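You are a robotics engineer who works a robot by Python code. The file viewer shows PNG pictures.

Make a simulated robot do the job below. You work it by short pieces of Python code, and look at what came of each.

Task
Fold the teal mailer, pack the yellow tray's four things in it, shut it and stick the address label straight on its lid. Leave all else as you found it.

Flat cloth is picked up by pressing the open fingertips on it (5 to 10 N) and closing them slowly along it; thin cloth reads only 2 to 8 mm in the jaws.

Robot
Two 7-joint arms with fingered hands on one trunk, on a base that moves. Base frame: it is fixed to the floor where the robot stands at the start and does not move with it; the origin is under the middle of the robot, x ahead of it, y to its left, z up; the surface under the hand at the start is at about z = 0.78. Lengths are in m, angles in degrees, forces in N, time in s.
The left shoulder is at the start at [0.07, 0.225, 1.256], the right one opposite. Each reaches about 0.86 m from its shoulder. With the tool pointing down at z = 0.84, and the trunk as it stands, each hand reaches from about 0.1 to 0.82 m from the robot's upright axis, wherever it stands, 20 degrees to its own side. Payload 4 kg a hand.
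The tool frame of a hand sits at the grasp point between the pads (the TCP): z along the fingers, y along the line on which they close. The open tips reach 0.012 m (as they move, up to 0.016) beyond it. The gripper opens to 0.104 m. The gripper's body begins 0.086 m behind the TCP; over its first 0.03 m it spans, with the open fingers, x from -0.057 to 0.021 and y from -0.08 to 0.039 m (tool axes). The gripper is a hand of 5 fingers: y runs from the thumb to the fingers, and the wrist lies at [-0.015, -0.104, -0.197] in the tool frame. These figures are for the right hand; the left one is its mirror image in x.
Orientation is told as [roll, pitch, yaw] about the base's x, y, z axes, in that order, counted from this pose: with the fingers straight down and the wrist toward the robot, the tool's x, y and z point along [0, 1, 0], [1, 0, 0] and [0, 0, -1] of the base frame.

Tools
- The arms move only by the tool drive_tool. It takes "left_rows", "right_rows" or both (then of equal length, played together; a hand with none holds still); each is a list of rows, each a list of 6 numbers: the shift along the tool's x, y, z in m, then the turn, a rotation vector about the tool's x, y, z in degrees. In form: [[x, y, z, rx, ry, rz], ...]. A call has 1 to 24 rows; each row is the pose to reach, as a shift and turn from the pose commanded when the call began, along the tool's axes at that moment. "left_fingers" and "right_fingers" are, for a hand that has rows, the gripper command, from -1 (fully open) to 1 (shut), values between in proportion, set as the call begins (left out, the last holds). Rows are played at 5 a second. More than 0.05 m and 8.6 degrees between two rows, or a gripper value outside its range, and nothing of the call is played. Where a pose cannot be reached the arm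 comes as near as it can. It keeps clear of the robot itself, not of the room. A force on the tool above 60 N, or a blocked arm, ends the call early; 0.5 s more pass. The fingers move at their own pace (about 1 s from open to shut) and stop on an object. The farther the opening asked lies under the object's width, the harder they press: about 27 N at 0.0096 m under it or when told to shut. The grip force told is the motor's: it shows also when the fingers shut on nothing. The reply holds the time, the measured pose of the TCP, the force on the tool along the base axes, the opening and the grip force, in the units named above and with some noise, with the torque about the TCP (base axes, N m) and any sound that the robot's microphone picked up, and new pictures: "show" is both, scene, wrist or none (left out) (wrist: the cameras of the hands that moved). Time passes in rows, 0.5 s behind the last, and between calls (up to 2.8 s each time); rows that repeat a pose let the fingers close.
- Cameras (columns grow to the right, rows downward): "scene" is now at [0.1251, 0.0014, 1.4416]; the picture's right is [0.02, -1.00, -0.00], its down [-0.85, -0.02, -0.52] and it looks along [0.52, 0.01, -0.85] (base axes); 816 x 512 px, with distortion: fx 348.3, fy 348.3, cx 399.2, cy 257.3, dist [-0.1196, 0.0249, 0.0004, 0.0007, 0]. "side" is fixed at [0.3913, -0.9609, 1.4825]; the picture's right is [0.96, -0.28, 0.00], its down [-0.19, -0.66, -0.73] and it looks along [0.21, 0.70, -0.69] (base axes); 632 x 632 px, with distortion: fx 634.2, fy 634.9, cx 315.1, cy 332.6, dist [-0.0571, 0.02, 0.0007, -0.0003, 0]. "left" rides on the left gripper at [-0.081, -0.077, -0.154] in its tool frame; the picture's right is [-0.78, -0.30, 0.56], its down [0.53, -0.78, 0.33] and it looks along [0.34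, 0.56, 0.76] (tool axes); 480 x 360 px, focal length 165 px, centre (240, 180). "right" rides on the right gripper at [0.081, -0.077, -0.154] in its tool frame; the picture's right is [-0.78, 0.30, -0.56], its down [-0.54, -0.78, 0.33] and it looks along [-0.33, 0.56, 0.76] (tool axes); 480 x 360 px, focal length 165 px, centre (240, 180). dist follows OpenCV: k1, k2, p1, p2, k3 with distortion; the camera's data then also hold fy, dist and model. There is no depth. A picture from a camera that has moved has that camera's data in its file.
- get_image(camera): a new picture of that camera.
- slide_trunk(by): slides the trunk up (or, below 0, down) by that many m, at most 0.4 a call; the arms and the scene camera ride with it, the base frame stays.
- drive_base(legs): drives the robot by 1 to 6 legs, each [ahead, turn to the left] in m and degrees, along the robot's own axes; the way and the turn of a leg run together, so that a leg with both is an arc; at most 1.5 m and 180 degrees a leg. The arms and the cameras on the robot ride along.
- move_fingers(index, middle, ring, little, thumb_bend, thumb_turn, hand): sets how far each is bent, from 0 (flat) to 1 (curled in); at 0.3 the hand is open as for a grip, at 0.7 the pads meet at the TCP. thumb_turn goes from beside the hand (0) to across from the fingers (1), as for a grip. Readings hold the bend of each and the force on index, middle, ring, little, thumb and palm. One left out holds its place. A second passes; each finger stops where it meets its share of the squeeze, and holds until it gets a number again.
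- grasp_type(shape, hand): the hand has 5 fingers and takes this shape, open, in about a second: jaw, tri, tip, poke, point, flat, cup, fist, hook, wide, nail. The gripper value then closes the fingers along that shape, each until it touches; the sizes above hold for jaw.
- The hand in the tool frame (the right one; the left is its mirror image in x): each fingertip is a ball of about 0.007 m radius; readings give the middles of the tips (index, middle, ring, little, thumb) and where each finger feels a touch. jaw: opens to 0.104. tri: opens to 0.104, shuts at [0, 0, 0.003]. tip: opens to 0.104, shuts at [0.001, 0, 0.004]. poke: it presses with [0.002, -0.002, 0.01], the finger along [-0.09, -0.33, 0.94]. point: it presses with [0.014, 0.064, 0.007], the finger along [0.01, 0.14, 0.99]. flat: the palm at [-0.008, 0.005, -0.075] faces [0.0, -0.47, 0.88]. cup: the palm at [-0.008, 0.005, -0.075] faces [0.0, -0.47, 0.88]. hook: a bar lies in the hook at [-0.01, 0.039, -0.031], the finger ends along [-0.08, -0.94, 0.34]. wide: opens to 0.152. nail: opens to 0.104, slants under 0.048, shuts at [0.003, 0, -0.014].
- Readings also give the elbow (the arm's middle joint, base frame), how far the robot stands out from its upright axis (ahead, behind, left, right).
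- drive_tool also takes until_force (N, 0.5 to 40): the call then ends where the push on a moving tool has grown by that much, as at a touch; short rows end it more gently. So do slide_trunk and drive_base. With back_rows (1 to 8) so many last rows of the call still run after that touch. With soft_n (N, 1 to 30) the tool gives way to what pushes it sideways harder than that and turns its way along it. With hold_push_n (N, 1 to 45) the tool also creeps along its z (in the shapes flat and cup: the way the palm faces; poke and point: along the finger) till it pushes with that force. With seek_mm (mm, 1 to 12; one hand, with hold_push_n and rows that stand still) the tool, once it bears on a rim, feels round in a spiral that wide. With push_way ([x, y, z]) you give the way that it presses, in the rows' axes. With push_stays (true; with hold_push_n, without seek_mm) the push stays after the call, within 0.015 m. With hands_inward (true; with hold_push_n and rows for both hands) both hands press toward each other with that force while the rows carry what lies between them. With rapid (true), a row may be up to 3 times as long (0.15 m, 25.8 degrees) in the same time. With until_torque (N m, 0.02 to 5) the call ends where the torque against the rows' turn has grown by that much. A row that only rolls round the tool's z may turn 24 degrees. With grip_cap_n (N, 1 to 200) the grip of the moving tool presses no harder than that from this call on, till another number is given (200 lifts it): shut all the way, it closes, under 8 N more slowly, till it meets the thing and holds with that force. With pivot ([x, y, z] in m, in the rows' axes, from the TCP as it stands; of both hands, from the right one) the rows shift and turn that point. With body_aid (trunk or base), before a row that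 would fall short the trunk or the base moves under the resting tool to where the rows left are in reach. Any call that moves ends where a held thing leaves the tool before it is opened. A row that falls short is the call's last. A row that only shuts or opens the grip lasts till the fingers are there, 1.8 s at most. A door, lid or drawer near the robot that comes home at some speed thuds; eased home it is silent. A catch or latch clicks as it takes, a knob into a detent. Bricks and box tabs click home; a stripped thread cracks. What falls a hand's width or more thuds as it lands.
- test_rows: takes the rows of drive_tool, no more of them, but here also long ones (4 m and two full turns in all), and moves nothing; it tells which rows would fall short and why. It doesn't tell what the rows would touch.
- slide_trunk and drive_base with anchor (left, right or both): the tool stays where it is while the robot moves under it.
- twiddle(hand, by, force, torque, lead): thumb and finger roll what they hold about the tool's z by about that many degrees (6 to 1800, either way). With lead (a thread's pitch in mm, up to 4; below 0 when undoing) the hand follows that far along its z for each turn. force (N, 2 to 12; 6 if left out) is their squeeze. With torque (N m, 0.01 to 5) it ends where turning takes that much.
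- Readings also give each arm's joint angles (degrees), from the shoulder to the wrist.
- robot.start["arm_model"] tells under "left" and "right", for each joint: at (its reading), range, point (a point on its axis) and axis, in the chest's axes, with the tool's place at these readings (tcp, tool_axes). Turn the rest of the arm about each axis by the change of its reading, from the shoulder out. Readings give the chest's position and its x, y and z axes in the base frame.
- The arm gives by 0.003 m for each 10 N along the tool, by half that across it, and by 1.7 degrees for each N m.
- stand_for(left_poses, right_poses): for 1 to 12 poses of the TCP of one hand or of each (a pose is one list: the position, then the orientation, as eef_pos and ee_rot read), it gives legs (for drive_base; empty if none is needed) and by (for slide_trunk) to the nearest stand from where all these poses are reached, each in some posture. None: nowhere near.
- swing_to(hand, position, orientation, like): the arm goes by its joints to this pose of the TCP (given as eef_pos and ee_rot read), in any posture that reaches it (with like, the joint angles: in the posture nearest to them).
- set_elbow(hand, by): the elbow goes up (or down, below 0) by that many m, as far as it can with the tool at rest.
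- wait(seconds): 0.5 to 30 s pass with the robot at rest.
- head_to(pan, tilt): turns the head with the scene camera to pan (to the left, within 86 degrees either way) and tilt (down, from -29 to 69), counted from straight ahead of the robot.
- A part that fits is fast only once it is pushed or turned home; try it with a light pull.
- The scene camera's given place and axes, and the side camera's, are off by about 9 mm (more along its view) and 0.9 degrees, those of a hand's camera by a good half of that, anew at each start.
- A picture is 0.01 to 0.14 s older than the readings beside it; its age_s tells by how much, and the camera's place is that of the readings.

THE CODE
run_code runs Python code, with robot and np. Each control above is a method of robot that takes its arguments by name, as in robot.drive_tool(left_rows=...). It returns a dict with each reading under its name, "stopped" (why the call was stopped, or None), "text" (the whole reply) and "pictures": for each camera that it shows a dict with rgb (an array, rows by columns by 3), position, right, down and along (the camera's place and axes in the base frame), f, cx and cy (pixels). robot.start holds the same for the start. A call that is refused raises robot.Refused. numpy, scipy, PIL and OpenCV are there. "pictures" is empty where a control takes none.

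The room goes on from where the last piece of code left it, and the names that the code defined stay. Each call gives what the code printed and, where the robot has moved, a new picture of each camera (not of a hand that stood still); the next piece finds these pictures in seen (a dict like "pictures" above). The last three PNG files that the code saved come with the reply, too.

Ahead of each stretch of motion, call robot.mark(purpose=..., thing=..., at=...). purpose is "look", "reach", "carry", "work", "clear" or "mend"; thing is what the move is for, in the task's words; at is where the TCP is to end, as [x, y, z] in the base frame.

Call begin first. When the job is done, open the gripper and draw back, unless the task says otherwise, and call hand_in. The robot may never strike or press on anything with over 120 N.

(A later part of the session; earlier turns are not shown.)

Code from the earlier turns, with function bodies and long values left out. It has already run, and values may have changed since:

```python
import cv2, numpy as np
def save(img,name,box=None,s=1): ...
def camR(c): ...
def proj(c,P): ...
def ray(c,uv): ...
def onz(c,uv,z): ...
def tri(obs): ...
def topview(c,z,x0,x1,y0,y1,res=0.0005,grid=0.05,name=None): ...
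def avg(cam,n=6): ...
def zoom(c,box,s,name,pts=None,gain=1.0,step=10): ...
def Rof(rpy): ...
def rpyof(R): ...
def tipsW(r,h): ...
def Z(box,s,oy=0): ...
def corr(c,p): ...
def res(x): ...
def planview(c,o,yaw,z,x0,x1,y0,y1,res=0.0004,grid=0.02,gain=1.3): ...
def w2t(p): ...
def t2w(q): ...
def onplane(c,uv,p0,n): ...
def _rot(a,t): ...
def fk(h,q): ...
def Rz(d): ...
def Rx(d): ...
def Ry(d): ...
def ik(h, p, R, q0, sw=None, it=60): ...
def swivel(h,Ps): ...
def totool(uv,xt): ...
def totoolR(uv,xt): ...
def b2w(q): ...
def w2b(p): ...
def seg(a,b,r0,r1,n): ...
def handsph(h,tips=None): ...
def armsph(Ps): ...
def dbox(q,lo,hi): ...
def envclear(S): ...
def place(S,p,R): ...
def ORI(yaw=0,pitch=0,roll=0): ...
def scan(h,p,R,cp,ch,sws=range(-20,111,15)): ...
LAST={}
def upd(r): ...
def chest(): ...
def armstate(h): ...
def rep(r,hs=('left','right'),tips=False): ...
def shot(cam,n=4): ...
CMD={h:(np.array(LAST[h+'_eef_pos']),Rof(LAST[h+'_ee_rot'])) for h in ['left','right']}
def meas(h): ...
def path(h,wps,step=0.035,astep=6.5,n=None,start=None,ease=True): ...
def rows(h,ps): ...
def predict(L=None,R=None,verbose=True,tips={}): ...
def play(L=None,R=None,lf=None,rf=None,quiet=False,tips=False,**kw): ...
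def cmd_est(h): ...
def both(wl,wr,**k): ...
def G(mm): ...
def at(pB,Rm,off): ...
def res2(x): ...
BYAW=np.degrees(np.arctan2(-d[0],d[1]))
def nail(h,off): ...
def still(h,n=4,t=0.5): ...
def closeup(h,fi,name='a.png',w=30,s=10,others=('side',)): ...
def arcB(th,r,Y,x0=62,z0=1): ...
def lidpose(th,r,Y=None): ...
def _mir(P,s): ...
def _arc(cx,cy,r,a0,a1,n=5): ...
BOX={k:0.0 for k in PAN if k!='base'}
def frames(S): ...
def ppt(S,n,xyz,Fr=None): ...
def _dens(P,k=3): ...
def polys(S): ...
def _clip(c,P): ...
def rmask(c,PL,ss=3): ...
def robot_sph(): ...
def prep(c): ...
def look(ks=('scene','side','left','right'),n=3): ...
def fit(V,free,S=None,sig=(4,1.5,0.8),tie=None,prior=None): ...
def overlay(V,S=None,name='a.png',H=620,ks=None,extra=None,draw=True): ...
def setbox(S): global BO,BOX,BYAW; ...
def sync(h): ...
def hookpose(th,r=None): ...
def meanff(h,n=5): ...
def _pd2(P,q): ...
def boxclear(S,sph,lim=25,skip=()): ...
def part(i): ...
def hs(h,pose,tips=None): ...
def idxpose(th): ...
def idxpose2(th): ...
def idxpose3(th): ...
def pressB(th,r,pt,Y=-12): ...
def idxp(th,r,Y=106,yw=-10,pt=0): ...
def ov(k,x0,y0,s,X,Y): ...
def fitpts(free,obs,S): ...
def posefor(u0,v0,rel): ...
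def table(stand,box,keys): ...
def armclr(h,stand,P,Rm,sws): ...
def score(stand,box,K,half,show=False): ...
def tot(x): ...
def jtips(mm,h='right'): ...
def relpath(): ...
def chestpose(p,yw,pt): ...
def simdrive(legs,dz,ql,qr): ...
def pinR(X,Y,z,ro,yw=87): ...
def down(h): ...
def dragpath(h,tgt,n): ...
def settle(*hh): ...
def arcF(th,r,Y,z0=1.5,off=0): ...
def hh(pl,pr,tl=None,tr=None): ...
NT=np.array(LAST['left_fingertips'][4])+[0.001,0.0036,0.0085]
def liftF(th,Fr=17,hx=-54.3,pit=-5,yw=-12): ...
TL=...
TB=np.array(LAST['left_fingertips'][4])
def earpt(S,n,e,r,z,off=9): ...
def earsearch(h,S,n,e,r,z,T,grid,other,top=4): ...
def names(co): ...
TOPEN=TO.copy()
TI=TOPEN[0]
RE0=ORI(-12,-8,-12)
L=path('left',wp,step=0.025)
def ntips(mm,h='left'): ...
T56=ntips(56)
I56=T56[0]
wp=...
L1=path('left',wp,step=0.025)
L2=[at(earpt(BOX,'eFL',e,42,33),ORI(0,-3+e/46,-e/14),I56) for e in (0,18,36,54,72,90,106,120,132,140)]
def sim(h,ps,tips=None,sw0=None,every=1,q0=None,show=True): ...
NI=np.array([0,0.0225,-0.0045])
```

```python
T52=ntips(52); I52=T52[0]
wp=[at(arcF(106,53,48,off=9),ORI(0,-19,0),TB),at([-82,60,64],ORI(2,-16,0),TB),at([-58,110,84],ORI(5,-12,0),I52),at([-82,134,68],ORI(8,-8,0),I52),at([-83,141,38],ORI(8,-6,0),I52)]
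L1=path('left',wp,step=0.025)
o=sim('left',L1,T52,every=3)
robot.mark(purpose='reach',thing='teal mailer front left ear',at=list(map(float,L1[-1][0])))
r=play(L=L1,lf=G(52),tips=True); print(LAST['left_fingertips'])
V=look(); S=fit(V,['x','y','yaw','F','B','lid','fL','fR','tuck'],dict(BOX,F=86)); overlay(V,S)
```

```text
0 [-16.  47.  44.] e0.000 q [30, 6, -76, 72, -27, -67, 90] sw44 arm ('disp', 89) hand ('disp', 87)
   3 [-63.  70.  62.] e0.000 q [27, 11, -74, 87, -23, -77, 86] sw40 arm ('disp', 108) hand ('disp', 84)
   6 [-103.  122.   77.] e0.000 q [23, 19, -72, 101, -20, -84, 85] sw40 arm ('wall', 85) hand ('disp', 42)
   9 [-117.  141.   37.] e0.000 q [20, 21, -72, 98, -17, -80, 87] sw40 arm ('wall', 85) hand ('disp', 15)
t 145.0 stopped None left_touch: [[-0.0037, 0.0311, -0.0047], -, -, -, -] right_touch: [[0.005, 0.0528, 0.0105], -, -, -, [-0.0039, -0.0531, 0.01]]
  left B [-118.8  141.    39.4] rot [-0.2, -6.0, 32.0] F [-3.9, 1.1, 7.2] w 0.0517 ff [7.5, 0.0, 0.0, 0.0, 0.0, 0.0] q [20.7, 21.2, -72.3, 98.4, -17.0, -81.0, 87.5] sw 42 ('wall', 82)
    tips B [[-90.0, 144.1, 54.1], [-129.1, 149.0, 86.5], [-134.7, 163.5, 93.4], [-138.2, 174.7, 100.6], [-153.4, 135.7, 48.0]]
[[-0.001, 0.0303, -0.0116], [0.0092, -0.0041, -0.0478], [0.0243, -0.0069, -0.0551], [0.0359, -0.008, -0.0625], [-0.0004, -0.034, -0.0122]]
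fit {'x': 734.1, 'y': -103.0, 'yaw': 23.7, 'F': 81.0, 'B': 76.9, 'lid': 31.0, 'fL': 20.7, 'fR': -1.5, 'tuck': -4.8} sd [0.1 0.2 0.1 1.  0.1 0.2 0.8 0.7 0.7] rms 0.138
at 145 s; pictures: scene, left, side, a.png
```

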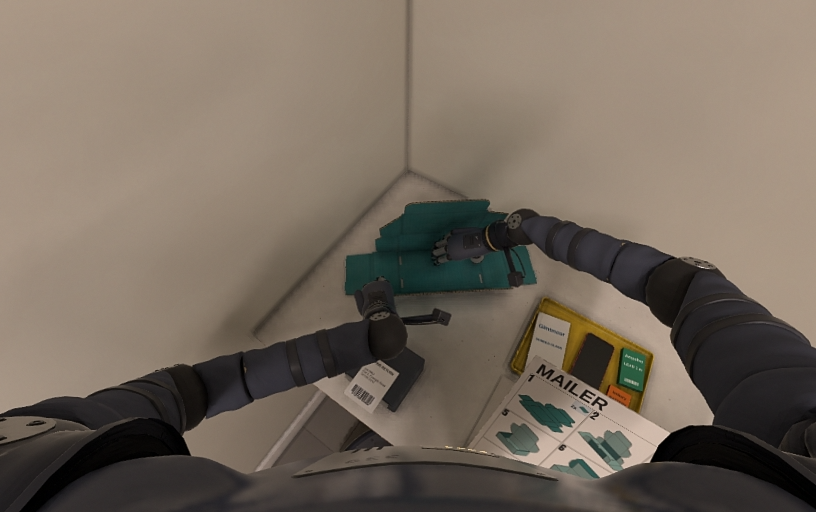

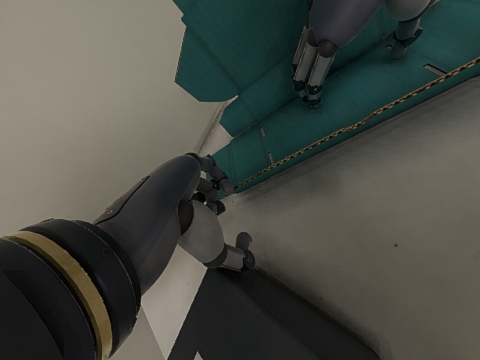

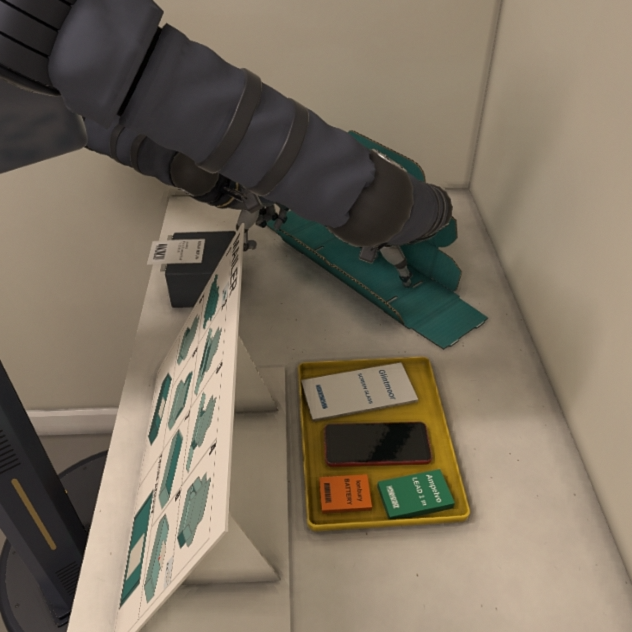

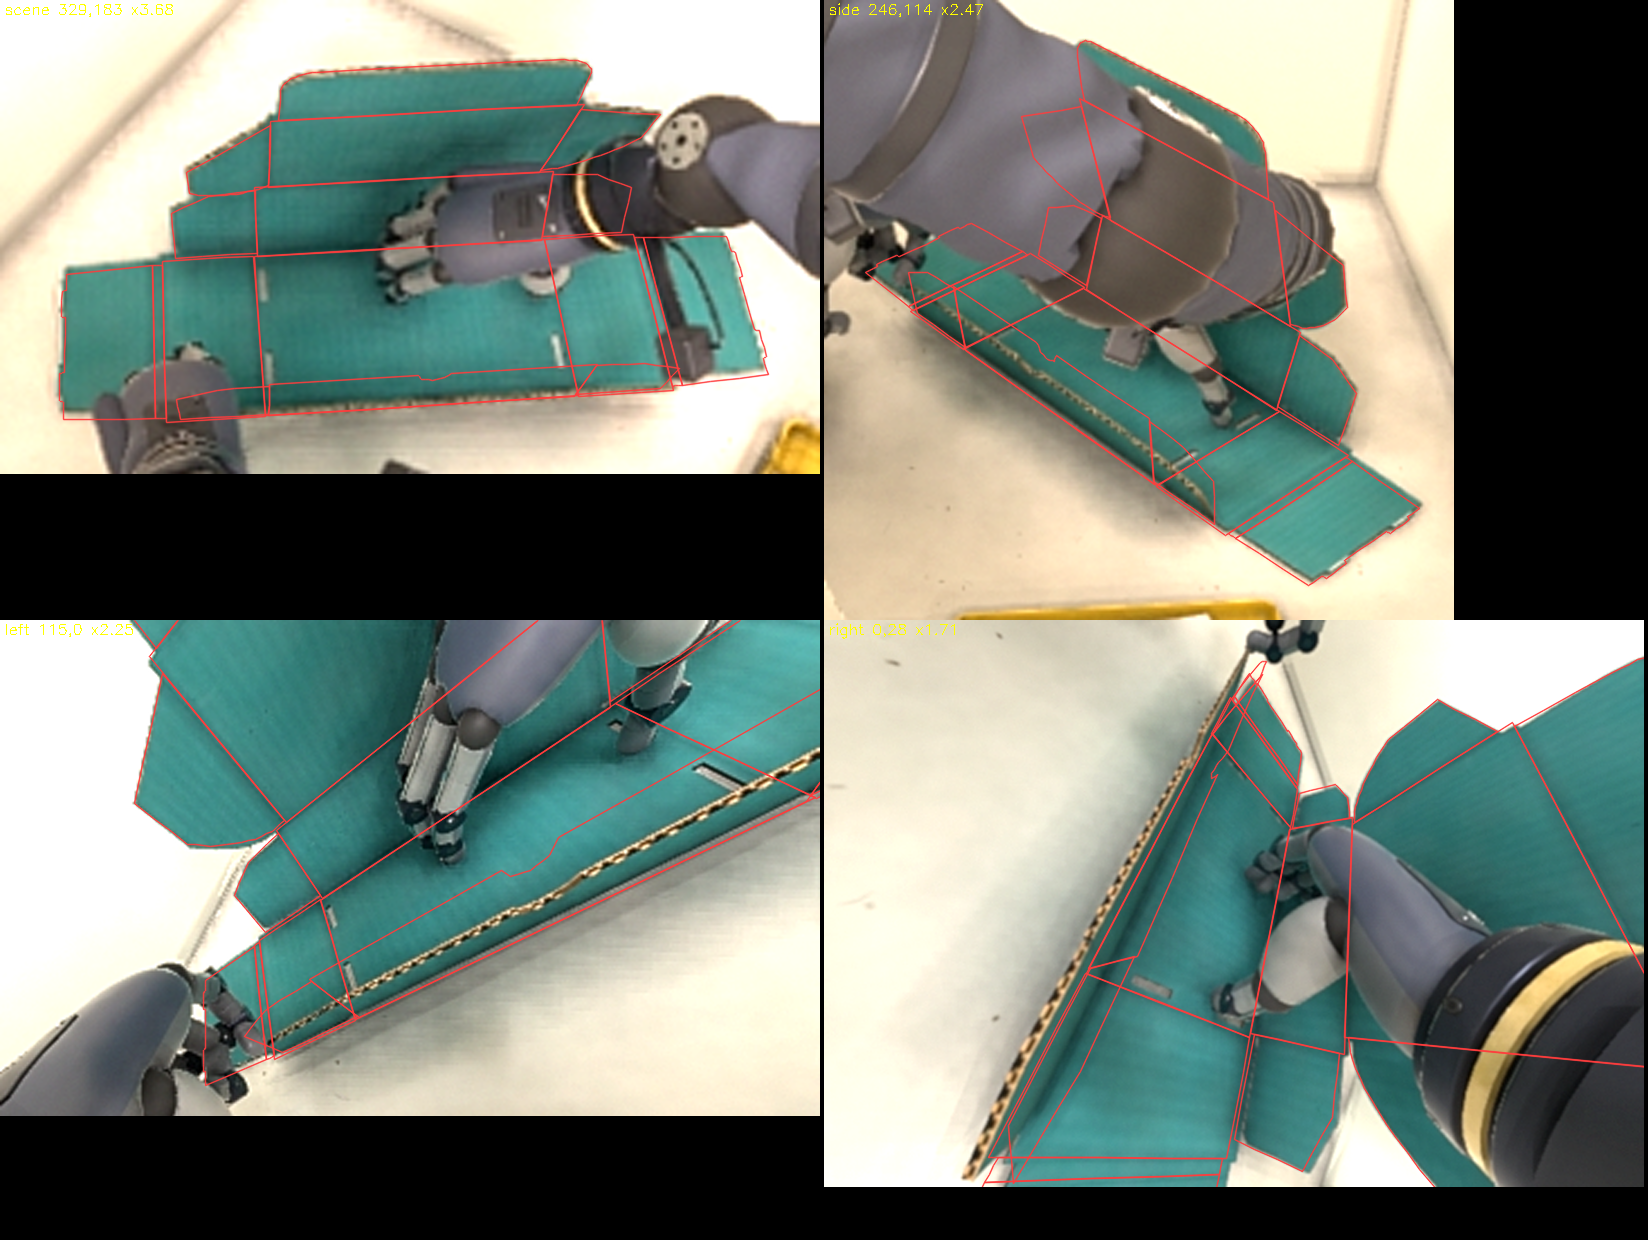

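```python
p,Rm=meas('left')
L=[(p+Rz(BYAW)@np.array([-0.001,0,0.005]),CMD['left'][1]),(p+Rz(BYAW)@np.array([-0.002,0,0.013]),CMD['left'][1]),(p+Rz(BYAW)@np.array([-0.003,0,0.019]),CMD['left'][1])]
robot.mark(purpose='mend',thing='teal mailer front wall',at=list(map(float,L[-1][0])))
r=play(L=L,tips=True)
V=look(); overlay(V,dict(BOX,F=75),draw=False,name='a.png'); overlay(V,dict(BOX,F=75),name='b.png')
```

```text
t 146.2 stopped None left_touch: [-, -, -, -, [0.0093, -0.0599, -0.0233]] right_touch: [[0.0051, 0.0535, 0.0095], -, -, -, [-0.0028, -0.0518, 0.0096]]
  left B [-122.5  140.2   56.9] rot [0.0, -5.8, 31.8] F [-0.1, -1.5, -0.2] w 0.0527 ff [0.0, 0.0, 0.0, 0.0, 0.2, 0.0] q [20.7, 21.6, -71.6, 102.3, -16.2, -84.1, 85.6] sw 41 ('wall', 79)
    tips B [[-90.1, 144.8, 71.3], [-132.6, 148.0, 104.0], [-138.2, 162.5, 111.0], [-141.6, 173.8, 118.3], [-157.2, 134.9, 65.6]]
at 146 s; pictures: scene, left, side, a.png, b.png
```

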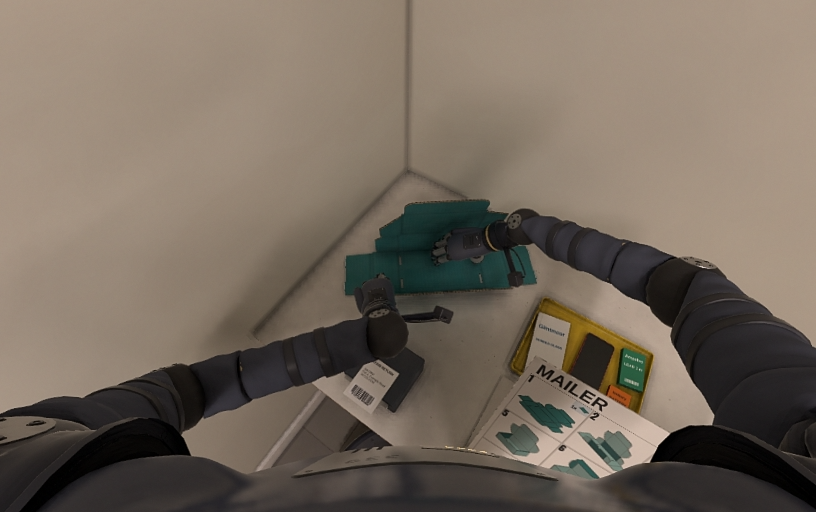

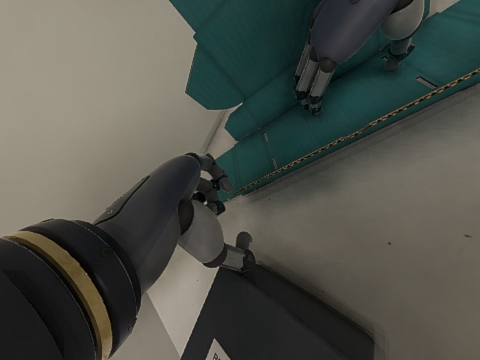

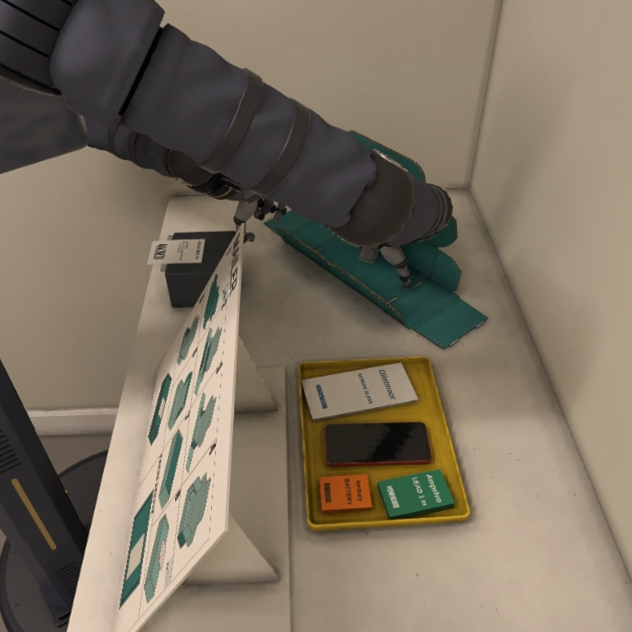

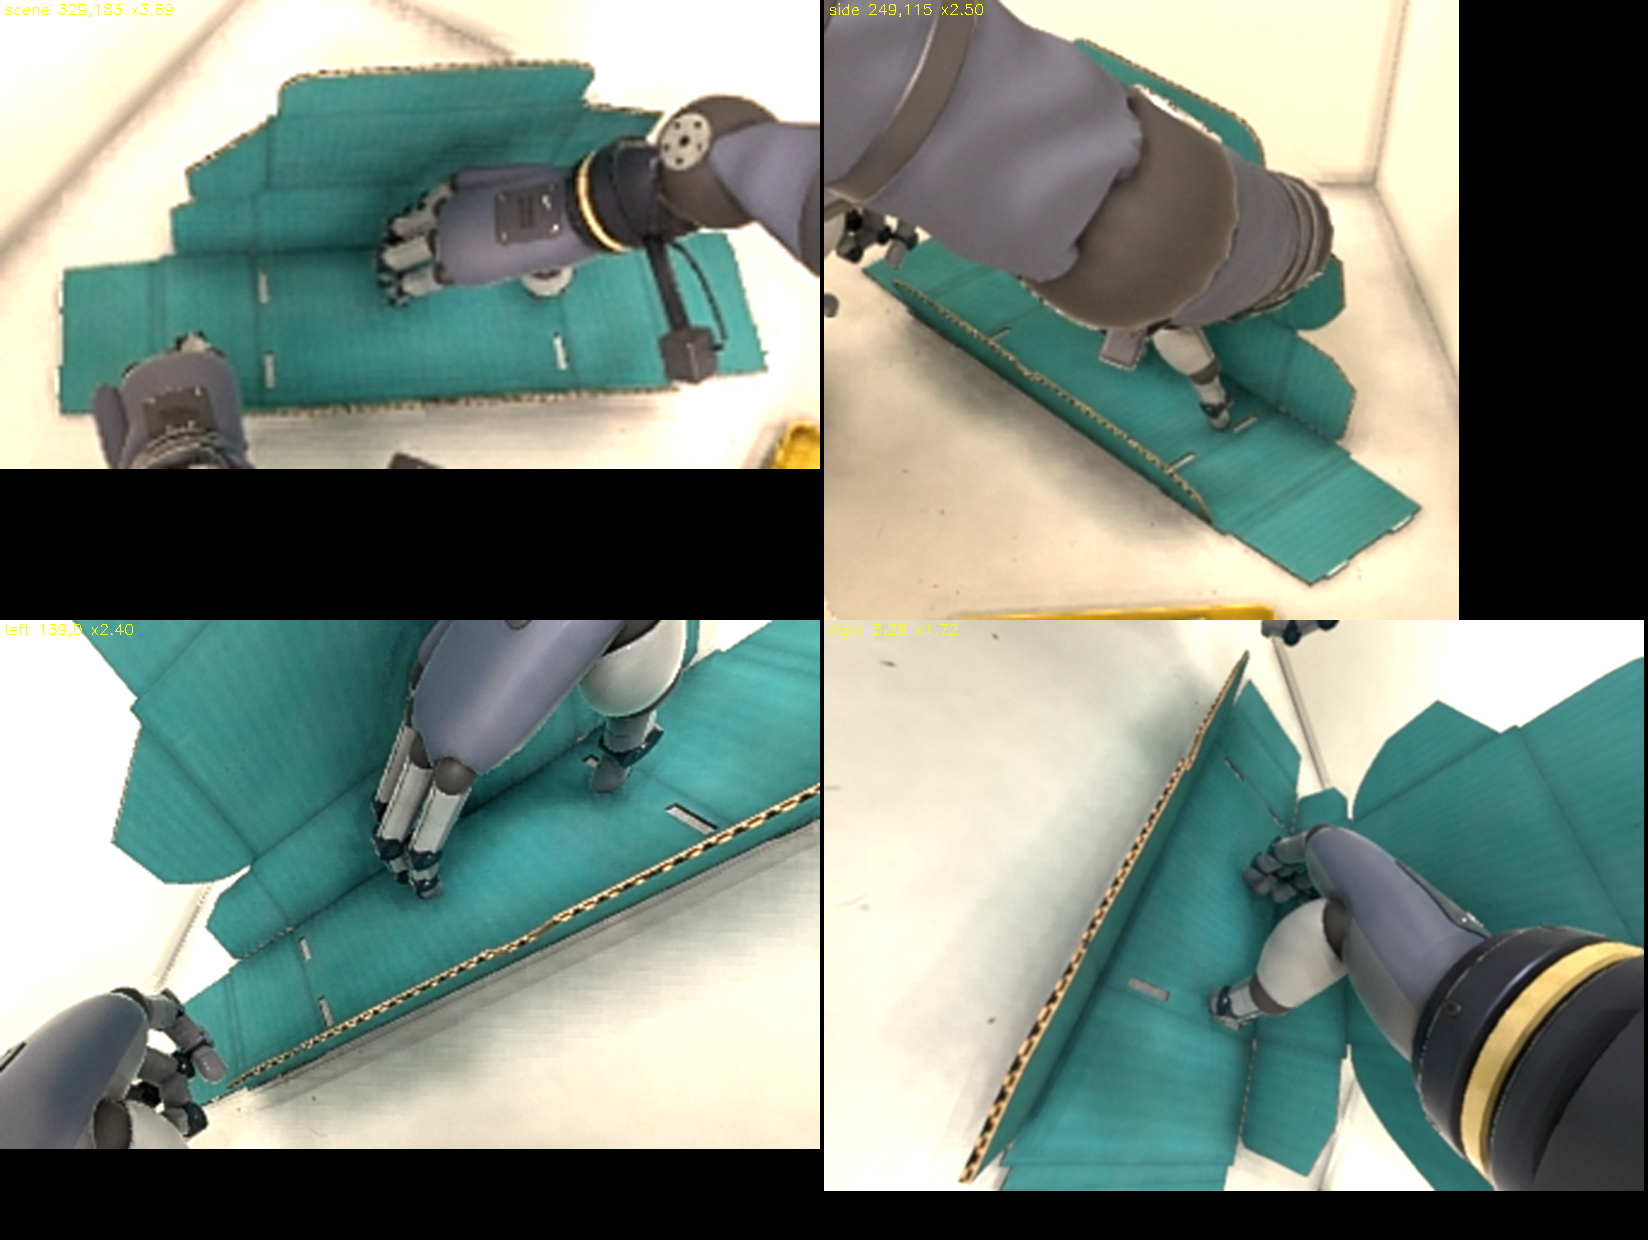

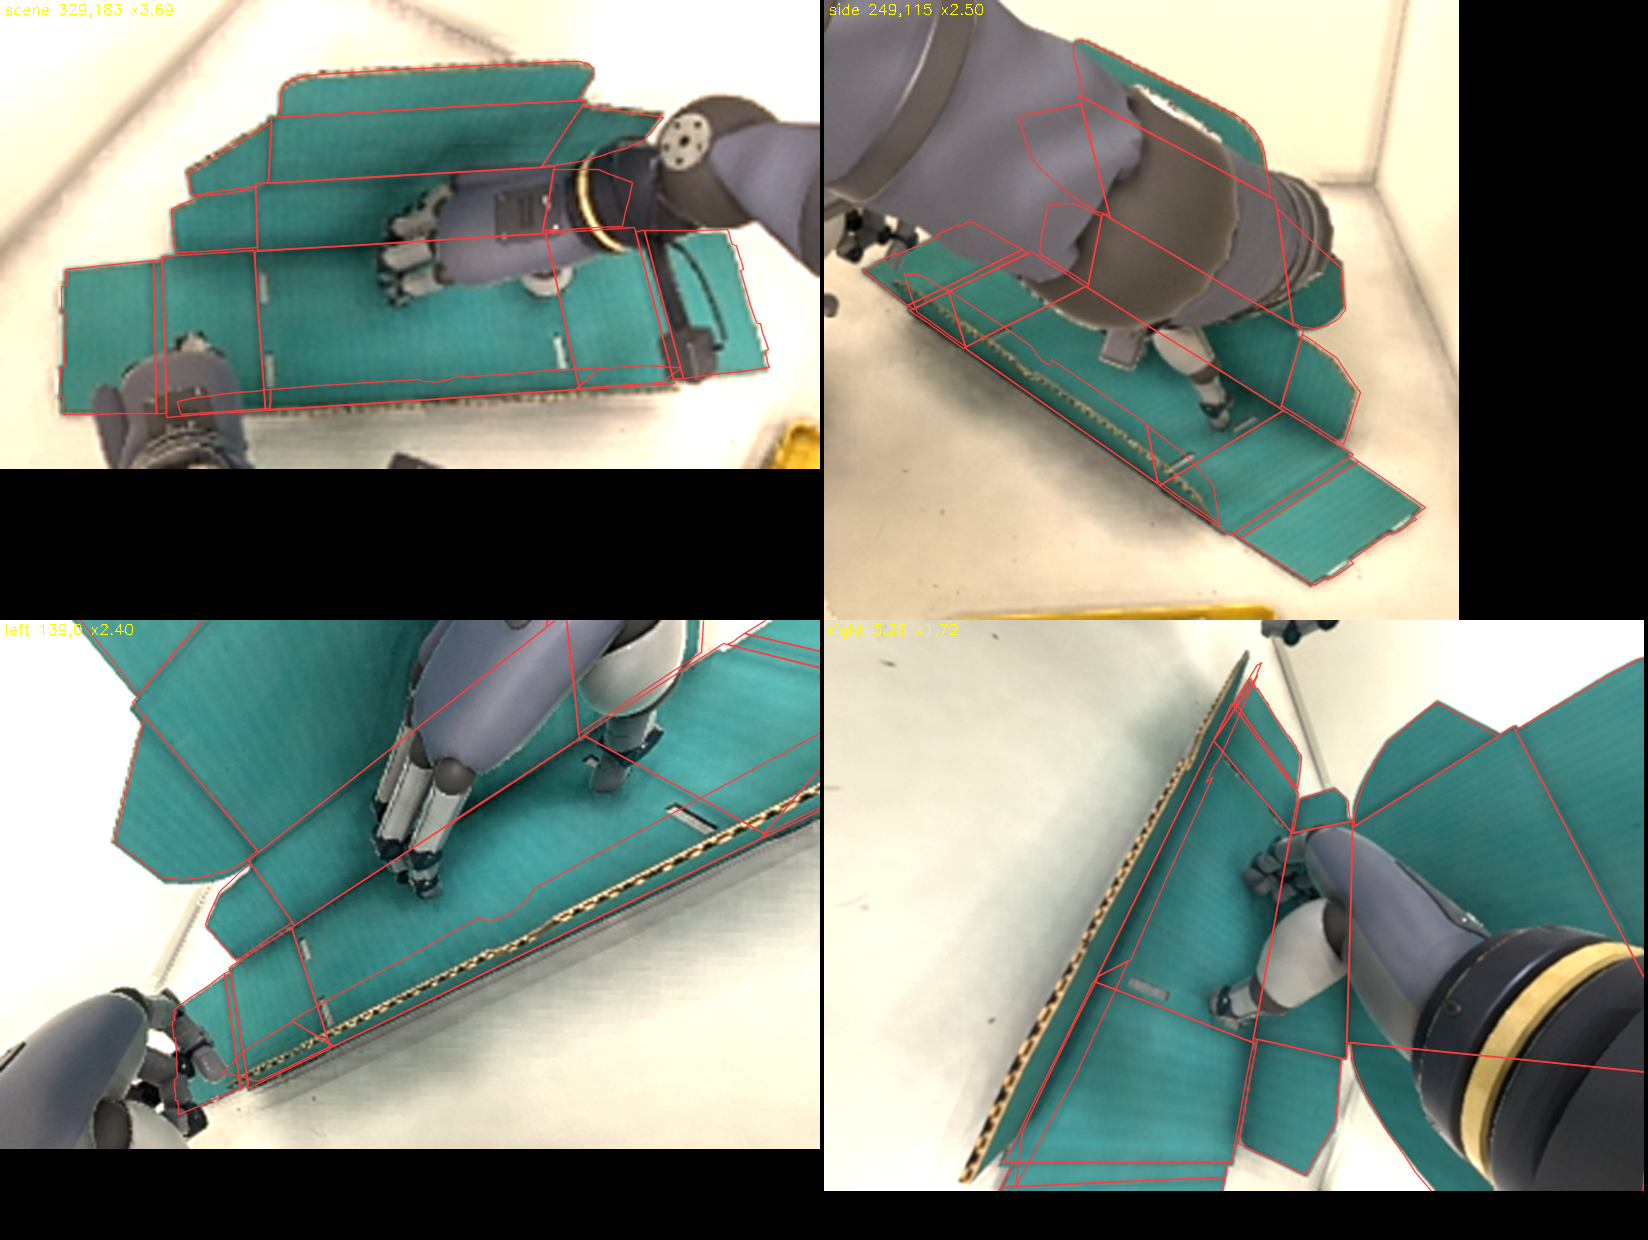

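```python
setbox(dict(BOX,F=59)); sync('left')
wp=[at([-135,112,80],ORI(5,-10,0),TB),at([-116,62,70],ORI(0,-15,0),TB),at([-108,46,46],ORI(0,-16,0),TB),at(arcF(56,50,45,off=10),ORI(0,-16,0),TB)]
L1=path('left',wp,step=0.025)
L2=[at(arcF(th,49,45,off=8.5),ORI(0,np.interp(th,[60,130],[-16,-20]),0),TB) for th in (66,80,94,107,119,128,134,138,139)]
for x in L1: print(np.round(w2b(x[0]+x[1]@TB)),boxclear(BOX,hs('left',x,TL),lim=12))
predict(L=L1+L2,tips={'left':TL})
robot.mark(purpose='mend',thing='teal mailer front wall',at=list(map(float,L2[-1][0])))
r=play(L=L1+L2,lf=G(36),tips=True)
def FB(h='left',key='_contact_force'): return np.round(np.array(LAST[h+key])@Rz(BYAW),2)
print(FB(),FB('right'))
for i in range(4):
    r=robot.wait(seconds=2); upd(r); print(r['time'],FB('left','_mean force'),r['left_finger forces'],np.round(w2b(tipsW(r,'left')[4]),1),r['right_finger forces'])
```

```text
[-142.  125.   77.] {}
[-134.  111.   80.] {}
[-127.   91.   78.] {}
[-119.   70.   73.] {}
[-114.   56.   65.] {}
[-109.   47.   48.] {'F': (9, 'thtip')}
[-98.  45.  37.] {'F': (2, 'thumb')}
 pred left n 16 err 0.0000 q [ 32.   4. -76.  67. -27. -64.  92.] sw [40, 39, 40, 42, 44, 45] 45 {'wall': 82, 'back': 227, 'board': 97, 'disp': 33}
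 pred hand-hand 15
t 149.7 stopped None left_touch: [-, -, -, -, [0.0011, -0.0214, -0.0075]] right_touch: [[0.0053, 0.0534, 0.0104], -, -, -, [-0.0048, -0.0518, 0.01]]
  left B [-2.5 44.5 37.3] rot [-0.4, -19.8, 23.7] F [-9.8, -3.9, 3.2] w 0.0366 ff [0.0, 0.1, 0.0, 0.0, 12.1, 0.0] q [31.6, 4.4, -75.8, 68.1, -26.9, -63.8, 91.5] sw 45 ('disp', 85)
    tips B [[16.4, 41.9, 59.0], [-22.9, 54.0, 80.5], [-27.5, 69.3, 86.6], [-30.7, 81.1, 93.5], [-33.1, 42.1, 42.3]]
[-10.54   0.41   3.2 ] [ 6.88  0.23 26.2 ]
151.7 [-9.6   1.19  4.47] [0.1, 0.1, 0.1, 0.1, 12.6, 0.0] [-32.8  42.4  42.8] [13.9, 0.1, 0.1, 0.0, 15.8, 0.0]
153.7 [-10.53   1.7    4.05] [0.1, 0.0, 0.0, 0.1, 13.8, 0.1] [-31.9  44.2  42.6] [14.6, 0.0, 0.0, 0.0, 16.8, 0.0]
155.7 [-10.12   1.75   4.38] [0.1, 0.0, 0.1, 0.0, 13.1, 0.1] [-33.5  42.8  43.7] [14.5, 0.0, 0.1, 0.1, 17.3, 0.0]
157.7 [-9.54  1.22  4.19] [0.0, 0.0, 0.0, 0.0, 12.9, 0.1] [-33.4  42.8  43.7] [14.4, 0.0, 0.1, 0.1, 17.1, 0.0]
at 158 s; pictures: scene, left, side
```

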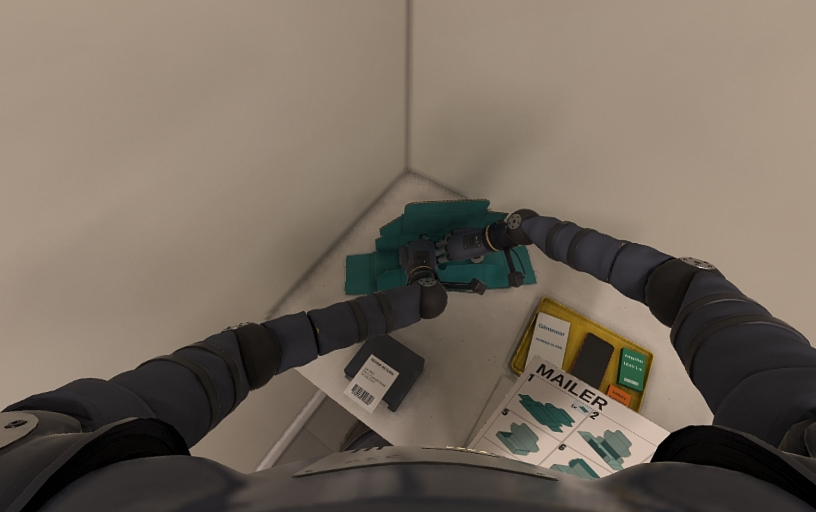

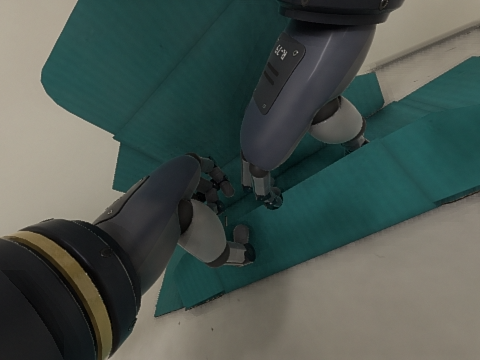

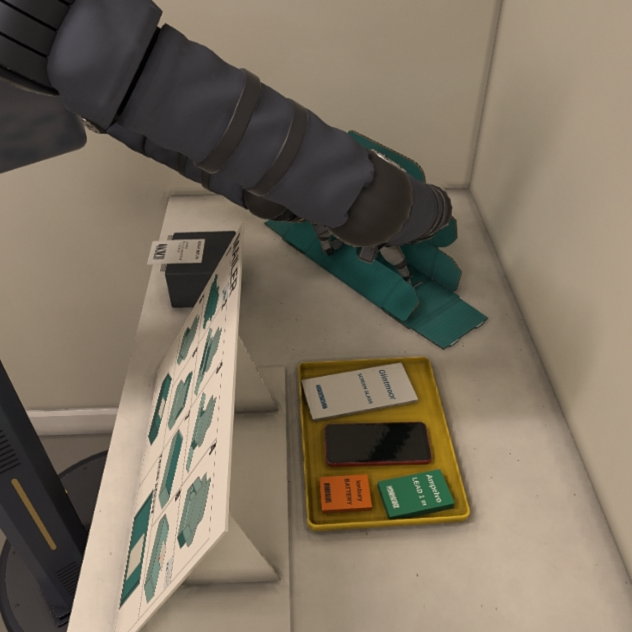

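```python
L=[at(arcF(th,49.5,45,off=8.5),ORI(0,-20,0),TB) for th in (135,131)]
robot.mark(purpose='work',thing='teal mailer front wall crease',at=list(map(float,L[-1][0])))
r=play(L=L,tips=True)
for i in range(4):
    r=robot.wait(seconds=2.5); upd(r); f=FB('left','_mean force'); print(r['time'],f,'tang %.2f'%(-f[0]*np.sin(np.radians(128))-f[2]*np.cos(np.radians(128))),r['left_finger forces'][4],np.round(w2b(tipsW(r,'left')[4]),1))
```

```text
t 158.4 stopped None left_touch: [-, -, -, -, [0.0007, -0.02, -0.0057]] right_touch: [[0.0046, 0.054, 0.0101], -, -, -, [-0.0046, -0.0519, 0.01]]
  left B [-6.2 45.7 40.1] rot [-0.2, -20.1, 23.8] F [-4.6, 0.1, -1.2] w 0.0355 ff [0.0, 0.0, 0.0, 0.0, 5.8, 0.0] q [31.2, 4.9, -75.7, 69.6, -27.1, -64.9, 91.1] sw 45 ('disp', 86)
    tips B [[12.5, 43.1, 61.9], [-26.9, 55.0, 83.2], [-31.6, 70.3, 89.4], [-34.8, 82.1, 96.3], [-35.1, 43.7, 43.8]]
160.9 [-2.55  0.26  0.52] tang 2.33 2.6 [-34.3  43.5  47.9]
163.4 [-0.54 -0.12  2.4 ] tang 1.90 2.5 [-35.2  43.7  46.8]
165.9 [-0.73  0.29  2.68] tang 2.23 3.1 [-35.2  43.9  47.1]
168.4 [-0.89  0.48  2.35] tang 2.15 3.0 [-36.7  45.3  46.8]
at 168 s; pictures: scene, left, side
```

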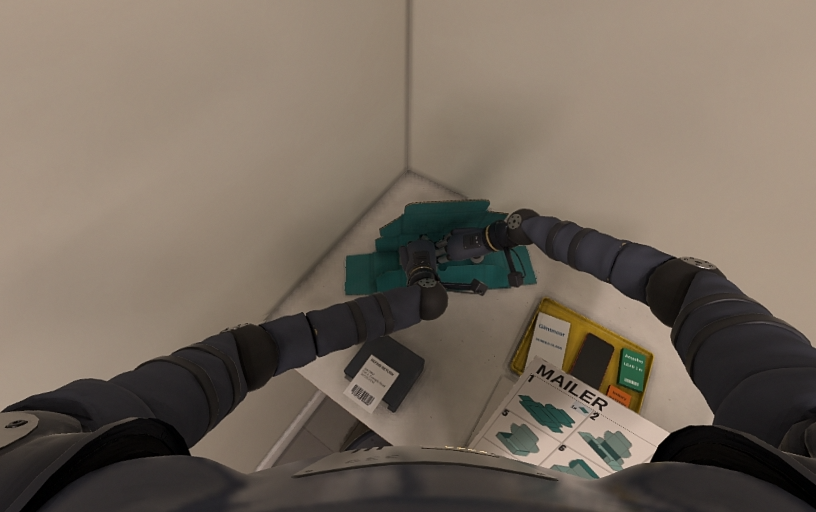

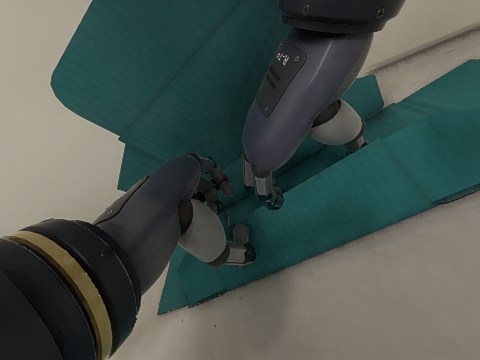

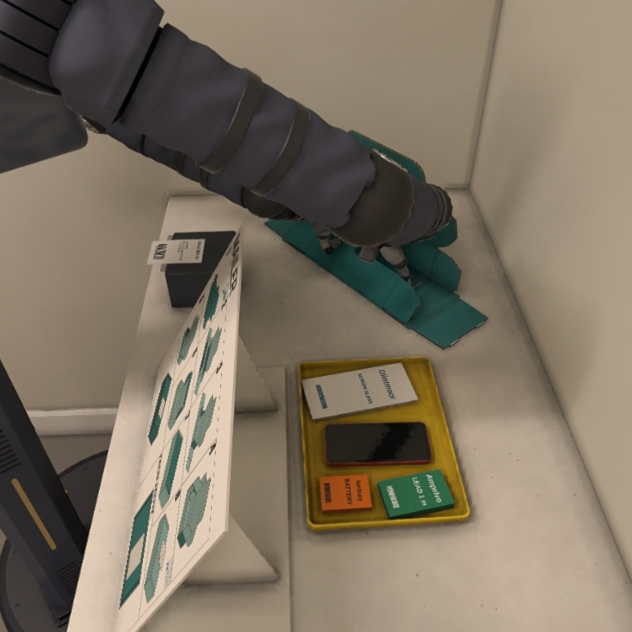

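```python
L=[at(arcF(th,50,45+0.15*(131-th),off=8.5),ORI(0,np.interp(th,[60,130],[-16,-20]),0),TB) for th in (126,119,111,103,95,87,79,72)]
robot.mark(purpose='clear',thing='teal mailer front wall',at=list(map(float,L[-1][0])))
r=play(L=L,tips=True)
V=look(); overlay(V,dict(BOX,F=80),name='a.png')
```

```text
t 170.4 stopped None right_touch: [[0.0047, 0.0541, 0.0097], -, -, -, [-0.0036, -0.0519, 0.0098]]
  left B [-56.   54.4  40.7] rot [0.0, -16.9, 23.8] F [0.4, 0.1, -0.2] w 0.0363 ff [0.1, 0.1, 0.1, 0.0, 0.0, 0.1] q [27.5, 8.7, -76.9, 79.9, -25.9, -71.2, 89.0] sw 42 ('disp', 83)
    tips B [[-36.0, 51.8, 61.4], [-74.2, 63.6, 84.9], [-78.5, 78.8, 91.4], [-81.4, 90.6, 98.5], [-86.3, 54.1, 47.0]]
at 170 s; pictures: scene, left, side, a.png
```

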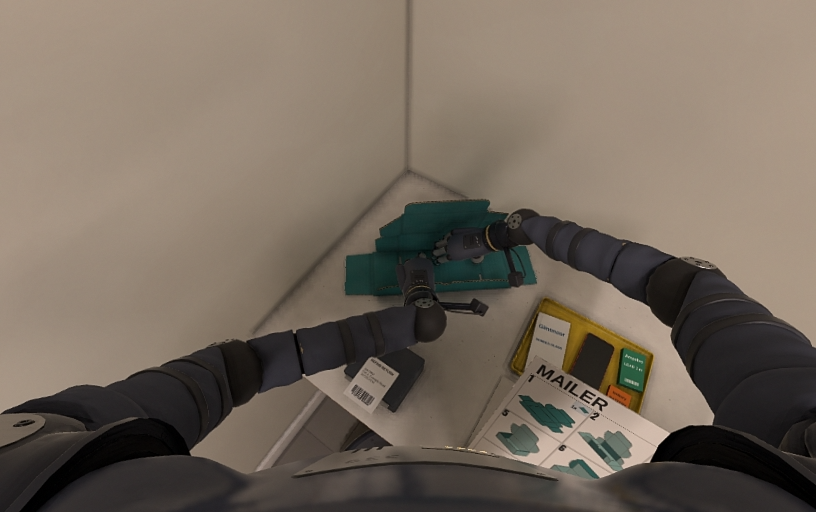

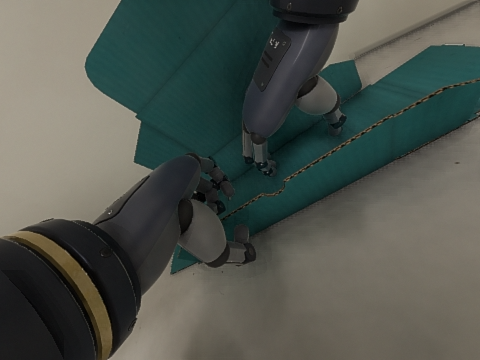

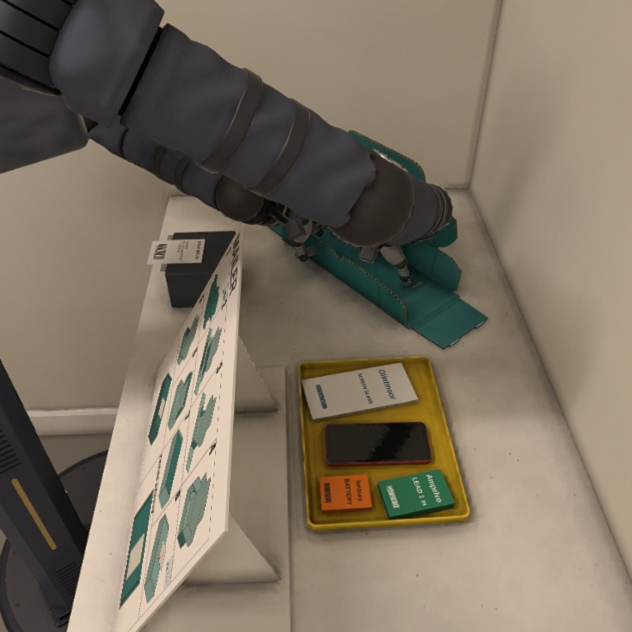

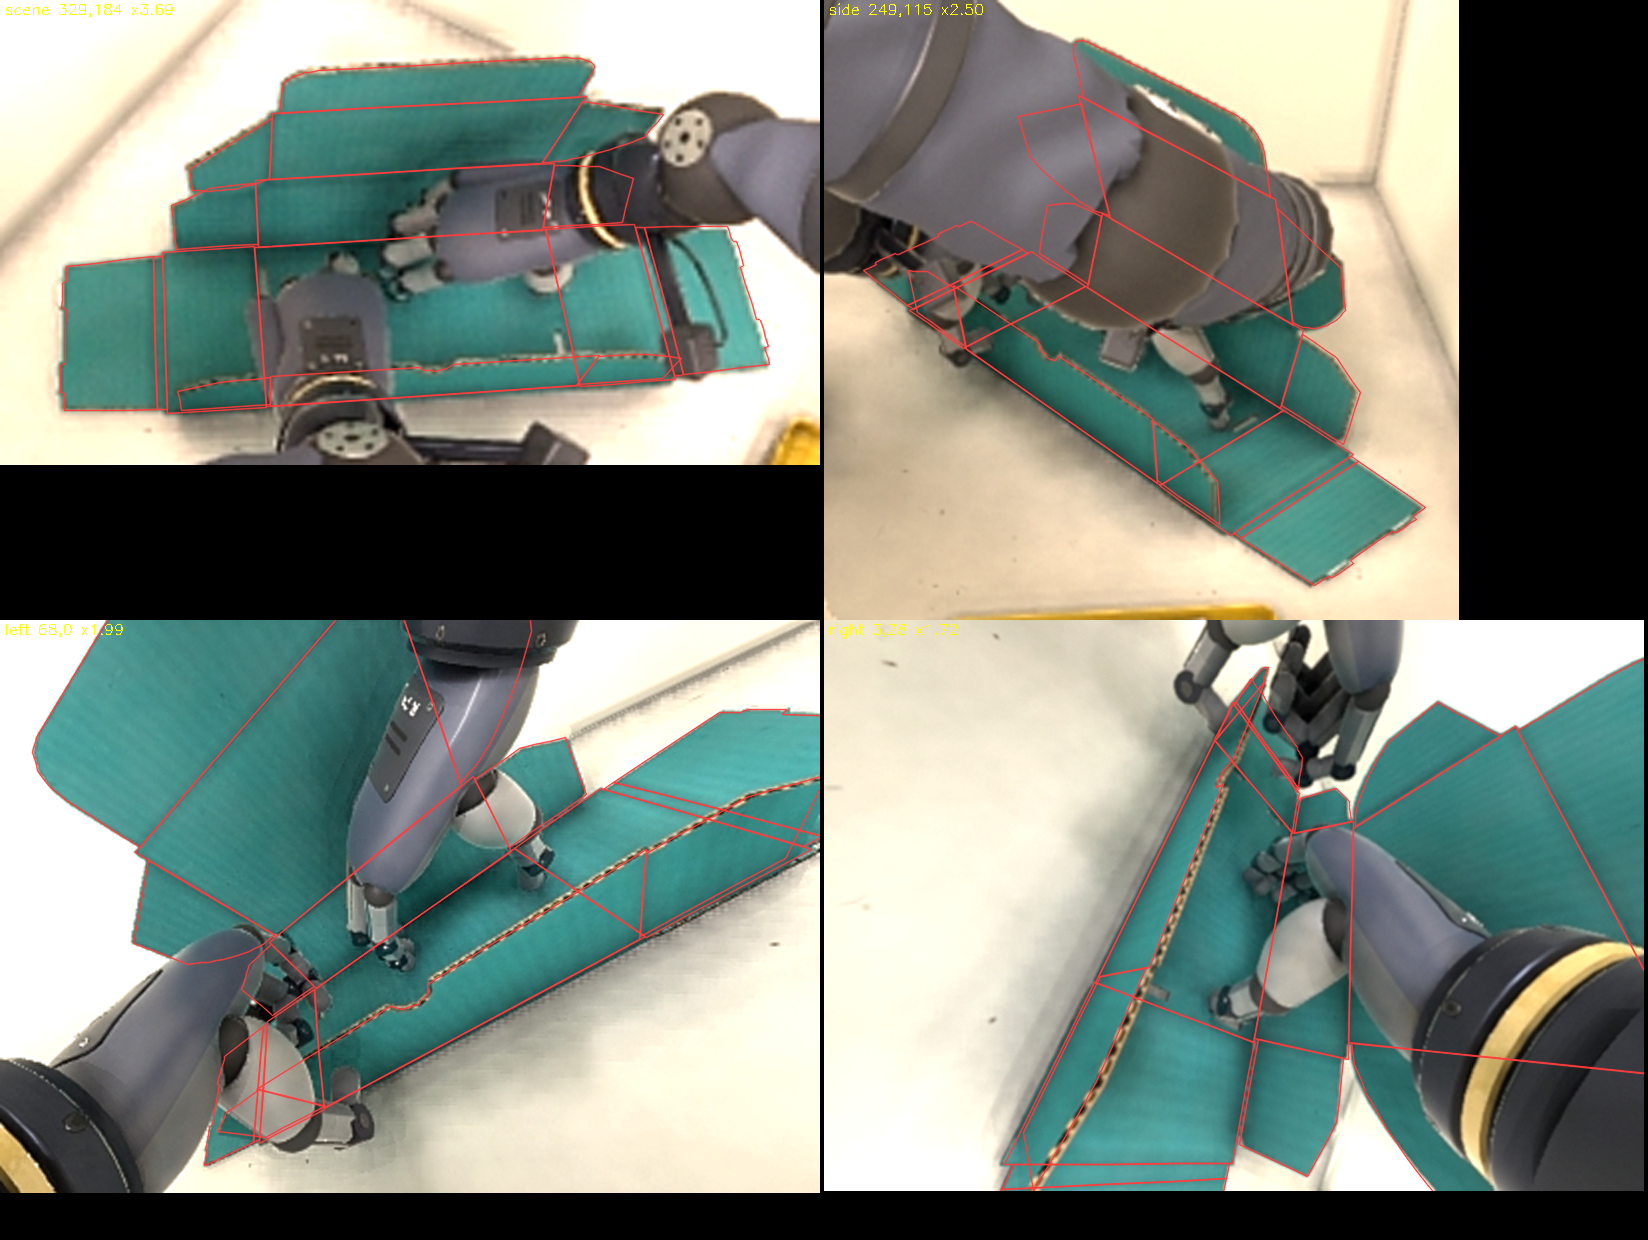

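```python
setbox(dict(BOX,F=80)); sync('left')
RF0=ORI(-38,0,0)
wp=[at([-45,70,92],ORI(-8,-8,0),TL[0]),at([-55,125,90],ORI(-24,0,0),TI),at([-92,143,72],ORI(-36,0,0),TI),at([-92,142,36],RF0,TI)]
LA=path('left',wp,step=0.028)
for x in LA: print(np.round(w2b(x[0]+x[1]@TI)),np.round(w2b(x[0]+x[1]@TOPEN[4])),boxclear(BOX,hs('left',x,TOPEN),lim=14),boxclear(BOX,hs('left',x,TL),lim=14),int(envclear(hs('left',x,TOPEN))['disp']*1000))
o=sim('left',LA,TOPEN,every=3)
es=(0,18,36,54,72,90,106,120,130,136)
LB=[at(earpt(BOX,'eFL',e,42,32),ORI(-38+e*0.1,0,0),TI) for e in es]
print([boxclear(dict(BOX,eFL=e),hs('left',x,TOPEN),lim=14) for e,x in zip(es,LB)], hh(LB[-1],meas('right'),TOPEN))
LC=path('left',[at([-20,128,40],ORI(-20,0,-6),TI),at([45,174,36],ORI(-5,5,-18),TI),at([86,160,28],ORI(-3,8,-22),TI),at(earpt(BOX,'eBL',-8,44,28),ORI(-3,8,-22),TI)],start=LB[-1],step=0.025)
LD=[at(earpt(BOX,'eBL',e,44,28),ORI(np.interp(e,[0,140],[-3,-15]),np.interp(e,[0,60],[8,0]),-22),TI) for e in es]
for sw in (None,15):
    print('sw',sw); o2=sim('left',LB+LC+LD,TOPEN,sw0=sw,q0=o[-1][1],every=4)
```

```text
[-3. 51. 67.] [-117.   63.   40.] {} {'F': (7, 'thtip')} 86
[-7. 56. 78.] [-122.   75.   58.] {} {} 82
[-15.  66.  83.] [-129.   92.   70.] {} {} 66
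[-25.  84.  88.] [-138.  119.   79.] {} {} 42
[-39. 107.  91.] [-149.  152.   87.] {} {} 17
[-55. 125.  90.] [-161.  179.   91.] {} {} 18
[-77. 138.  84.] [-176.  202.   85.] {} {} 23
[-91. 143.  73.] [-184.  216.   74.] {} {} 28
[-92. 143.  58.] [-183.  219.   59.] {} {} 30
[-92. 142.  36.] [-181.  219.   37.] {} {} 30
   0 [-59.  60.  56.] e0.000 q [29, 12, -76, 86, -20, -72, 83] sw43 arm ('wall', 102) hand ('disp', 86)
   3 [-80. 104.  86.] e0.000 q [32, 24, -74, 101, -1, -70, 68] sw52 arm ('wall', 40) hand ('disp', 42)
   6 [-124.  172.   87.] e0.000 q [33, 41, -77, 112, 11, -58, 55] sw67 arm ('wall', -16) hand ('disp', 23)
   9 [-134.  182.   39.] e0.000 q [31, 42, -80, 105, 11, -45, 50] sw72 arm ('wall', -15) hand ('disp', 30)
[{'eFL': (0, 'idx')}, {'eFL': (0, 'idx')}, {'eFL': (0, 'idx')}, {'eFL': (0, 'idx')}, {'eFL': (0, 'idx')}, {'eFL': (0, 'idx')}, {'eFL': (0, 'idx')}, {'eFL': (0, 'idx')}, {'eFL': (0, 'idx')}, {'F': (13, 'mid'), 'eFL': (0, 'idx')}] (54, 'idx', 'idx')
sw None
   0 [-118.  182.   34.] e0.000 q [33, 41, -81, 102, 13, -43, 48] sw73 arm ('wall', -16) hand ('disp', 39)
   4 [-77. 156.  42.] e0.000 q [35, 34, -78, 96, 14, -49, 52] sw67 arm ('wall', -1) hand ('disp', 41)
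   8 [-80. 110.  43.] e0.000 q [34, 25, -76, 93, 8, -57, 58] sw58 arm ('wall', 31) hand ('disp', 35)
   12 [-72. 155.  42.] e0.000 q [31, 33, -73, 96, 12, -50, 61] sw63 arm ('wall', 8) hand ('disp', 36)
   16 [ -1. 182.  41.] e0.000 q [35, 32, -67, 82, 29, -42, 64] sw66 arm ('wall', 1) hand ('wall', 32)
   20 [ 19. 154.  36.] e0.000 q [38, 27, -67, 74, 34, -40, 62] sw64 arm ('wall', 14) hand ('wall', 38)
   24 [-28. 138.  37.] e0.000 q [30, 30, -66, 85, 19, -37, 67] sw61 arm ('wall', 21) hand ('disp', 76)
   28 [-26.  99.  37.] e0.000 q [34, 26, -70, 81, 22, -36, 63] sw60 arm ('wall', 29) hand ('disp', 89)
   29 [-24.  96.  37.] e0.000 q [34, 25, -70, 80, 23, -35, 62] sw61 arm ('wall', 30) hand ('disp', 92)
sw 15
   0 [-118.  182.   34.] e0.000 q [-5, 13, -22, 102, 16, -56, -11] sw15 arm ('disp', 122) hand ('disp', 39)
   4 [-77. 156.  42.] e0.000 q [1, 5, -21, 96, 8, -58, -5] sw7 arm ('disp', 119) hand ('disp', 41)
   8 [-80. 110.  43.] e0.000 q [0, -3, -23, 93, -5, -58, 3] sw-3 arm ('disp', 115) hand ('disp', 35)
   12 [-72. 155.  42.] e0.000 q [-1, 1, -17, 96, 5, -58, 3] sw1 arm ('disp', 116) hand ('disp', 36)
   16 [ -1. 182.  41.] e0.000 q [10, -1, -6, 82, 13, -59, 10] sw0 arm ('wall', 61) hand ('wall', 32)
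   20 [ 19. 154.  36.] e0.000 q [15, -4, -6, 74, 13, -58, 13] sw-3 arm ('wall', 62) hand ('wall', 38)
   24 [-28. 138.  37.] e0.000 q [5, -3, -9, 85, 16, -51, 6] sw-2 arm ('wall', 103) hand ('disp', 76)
   28 [-26.  99.  37.] e0.000 q [8, -5, -12, 81, 17, -51, 4] sw-3 arm ('disp', 106) hand ('disp', 89)
   29 [-24.  96.  37.] e0.000 q [8, -5, -13, 80, 17, -51, 4] sw-3 arm ('disp', 107) hand ('disp', 92)
at 170 s; pictures: none, as the robot has not moved
```

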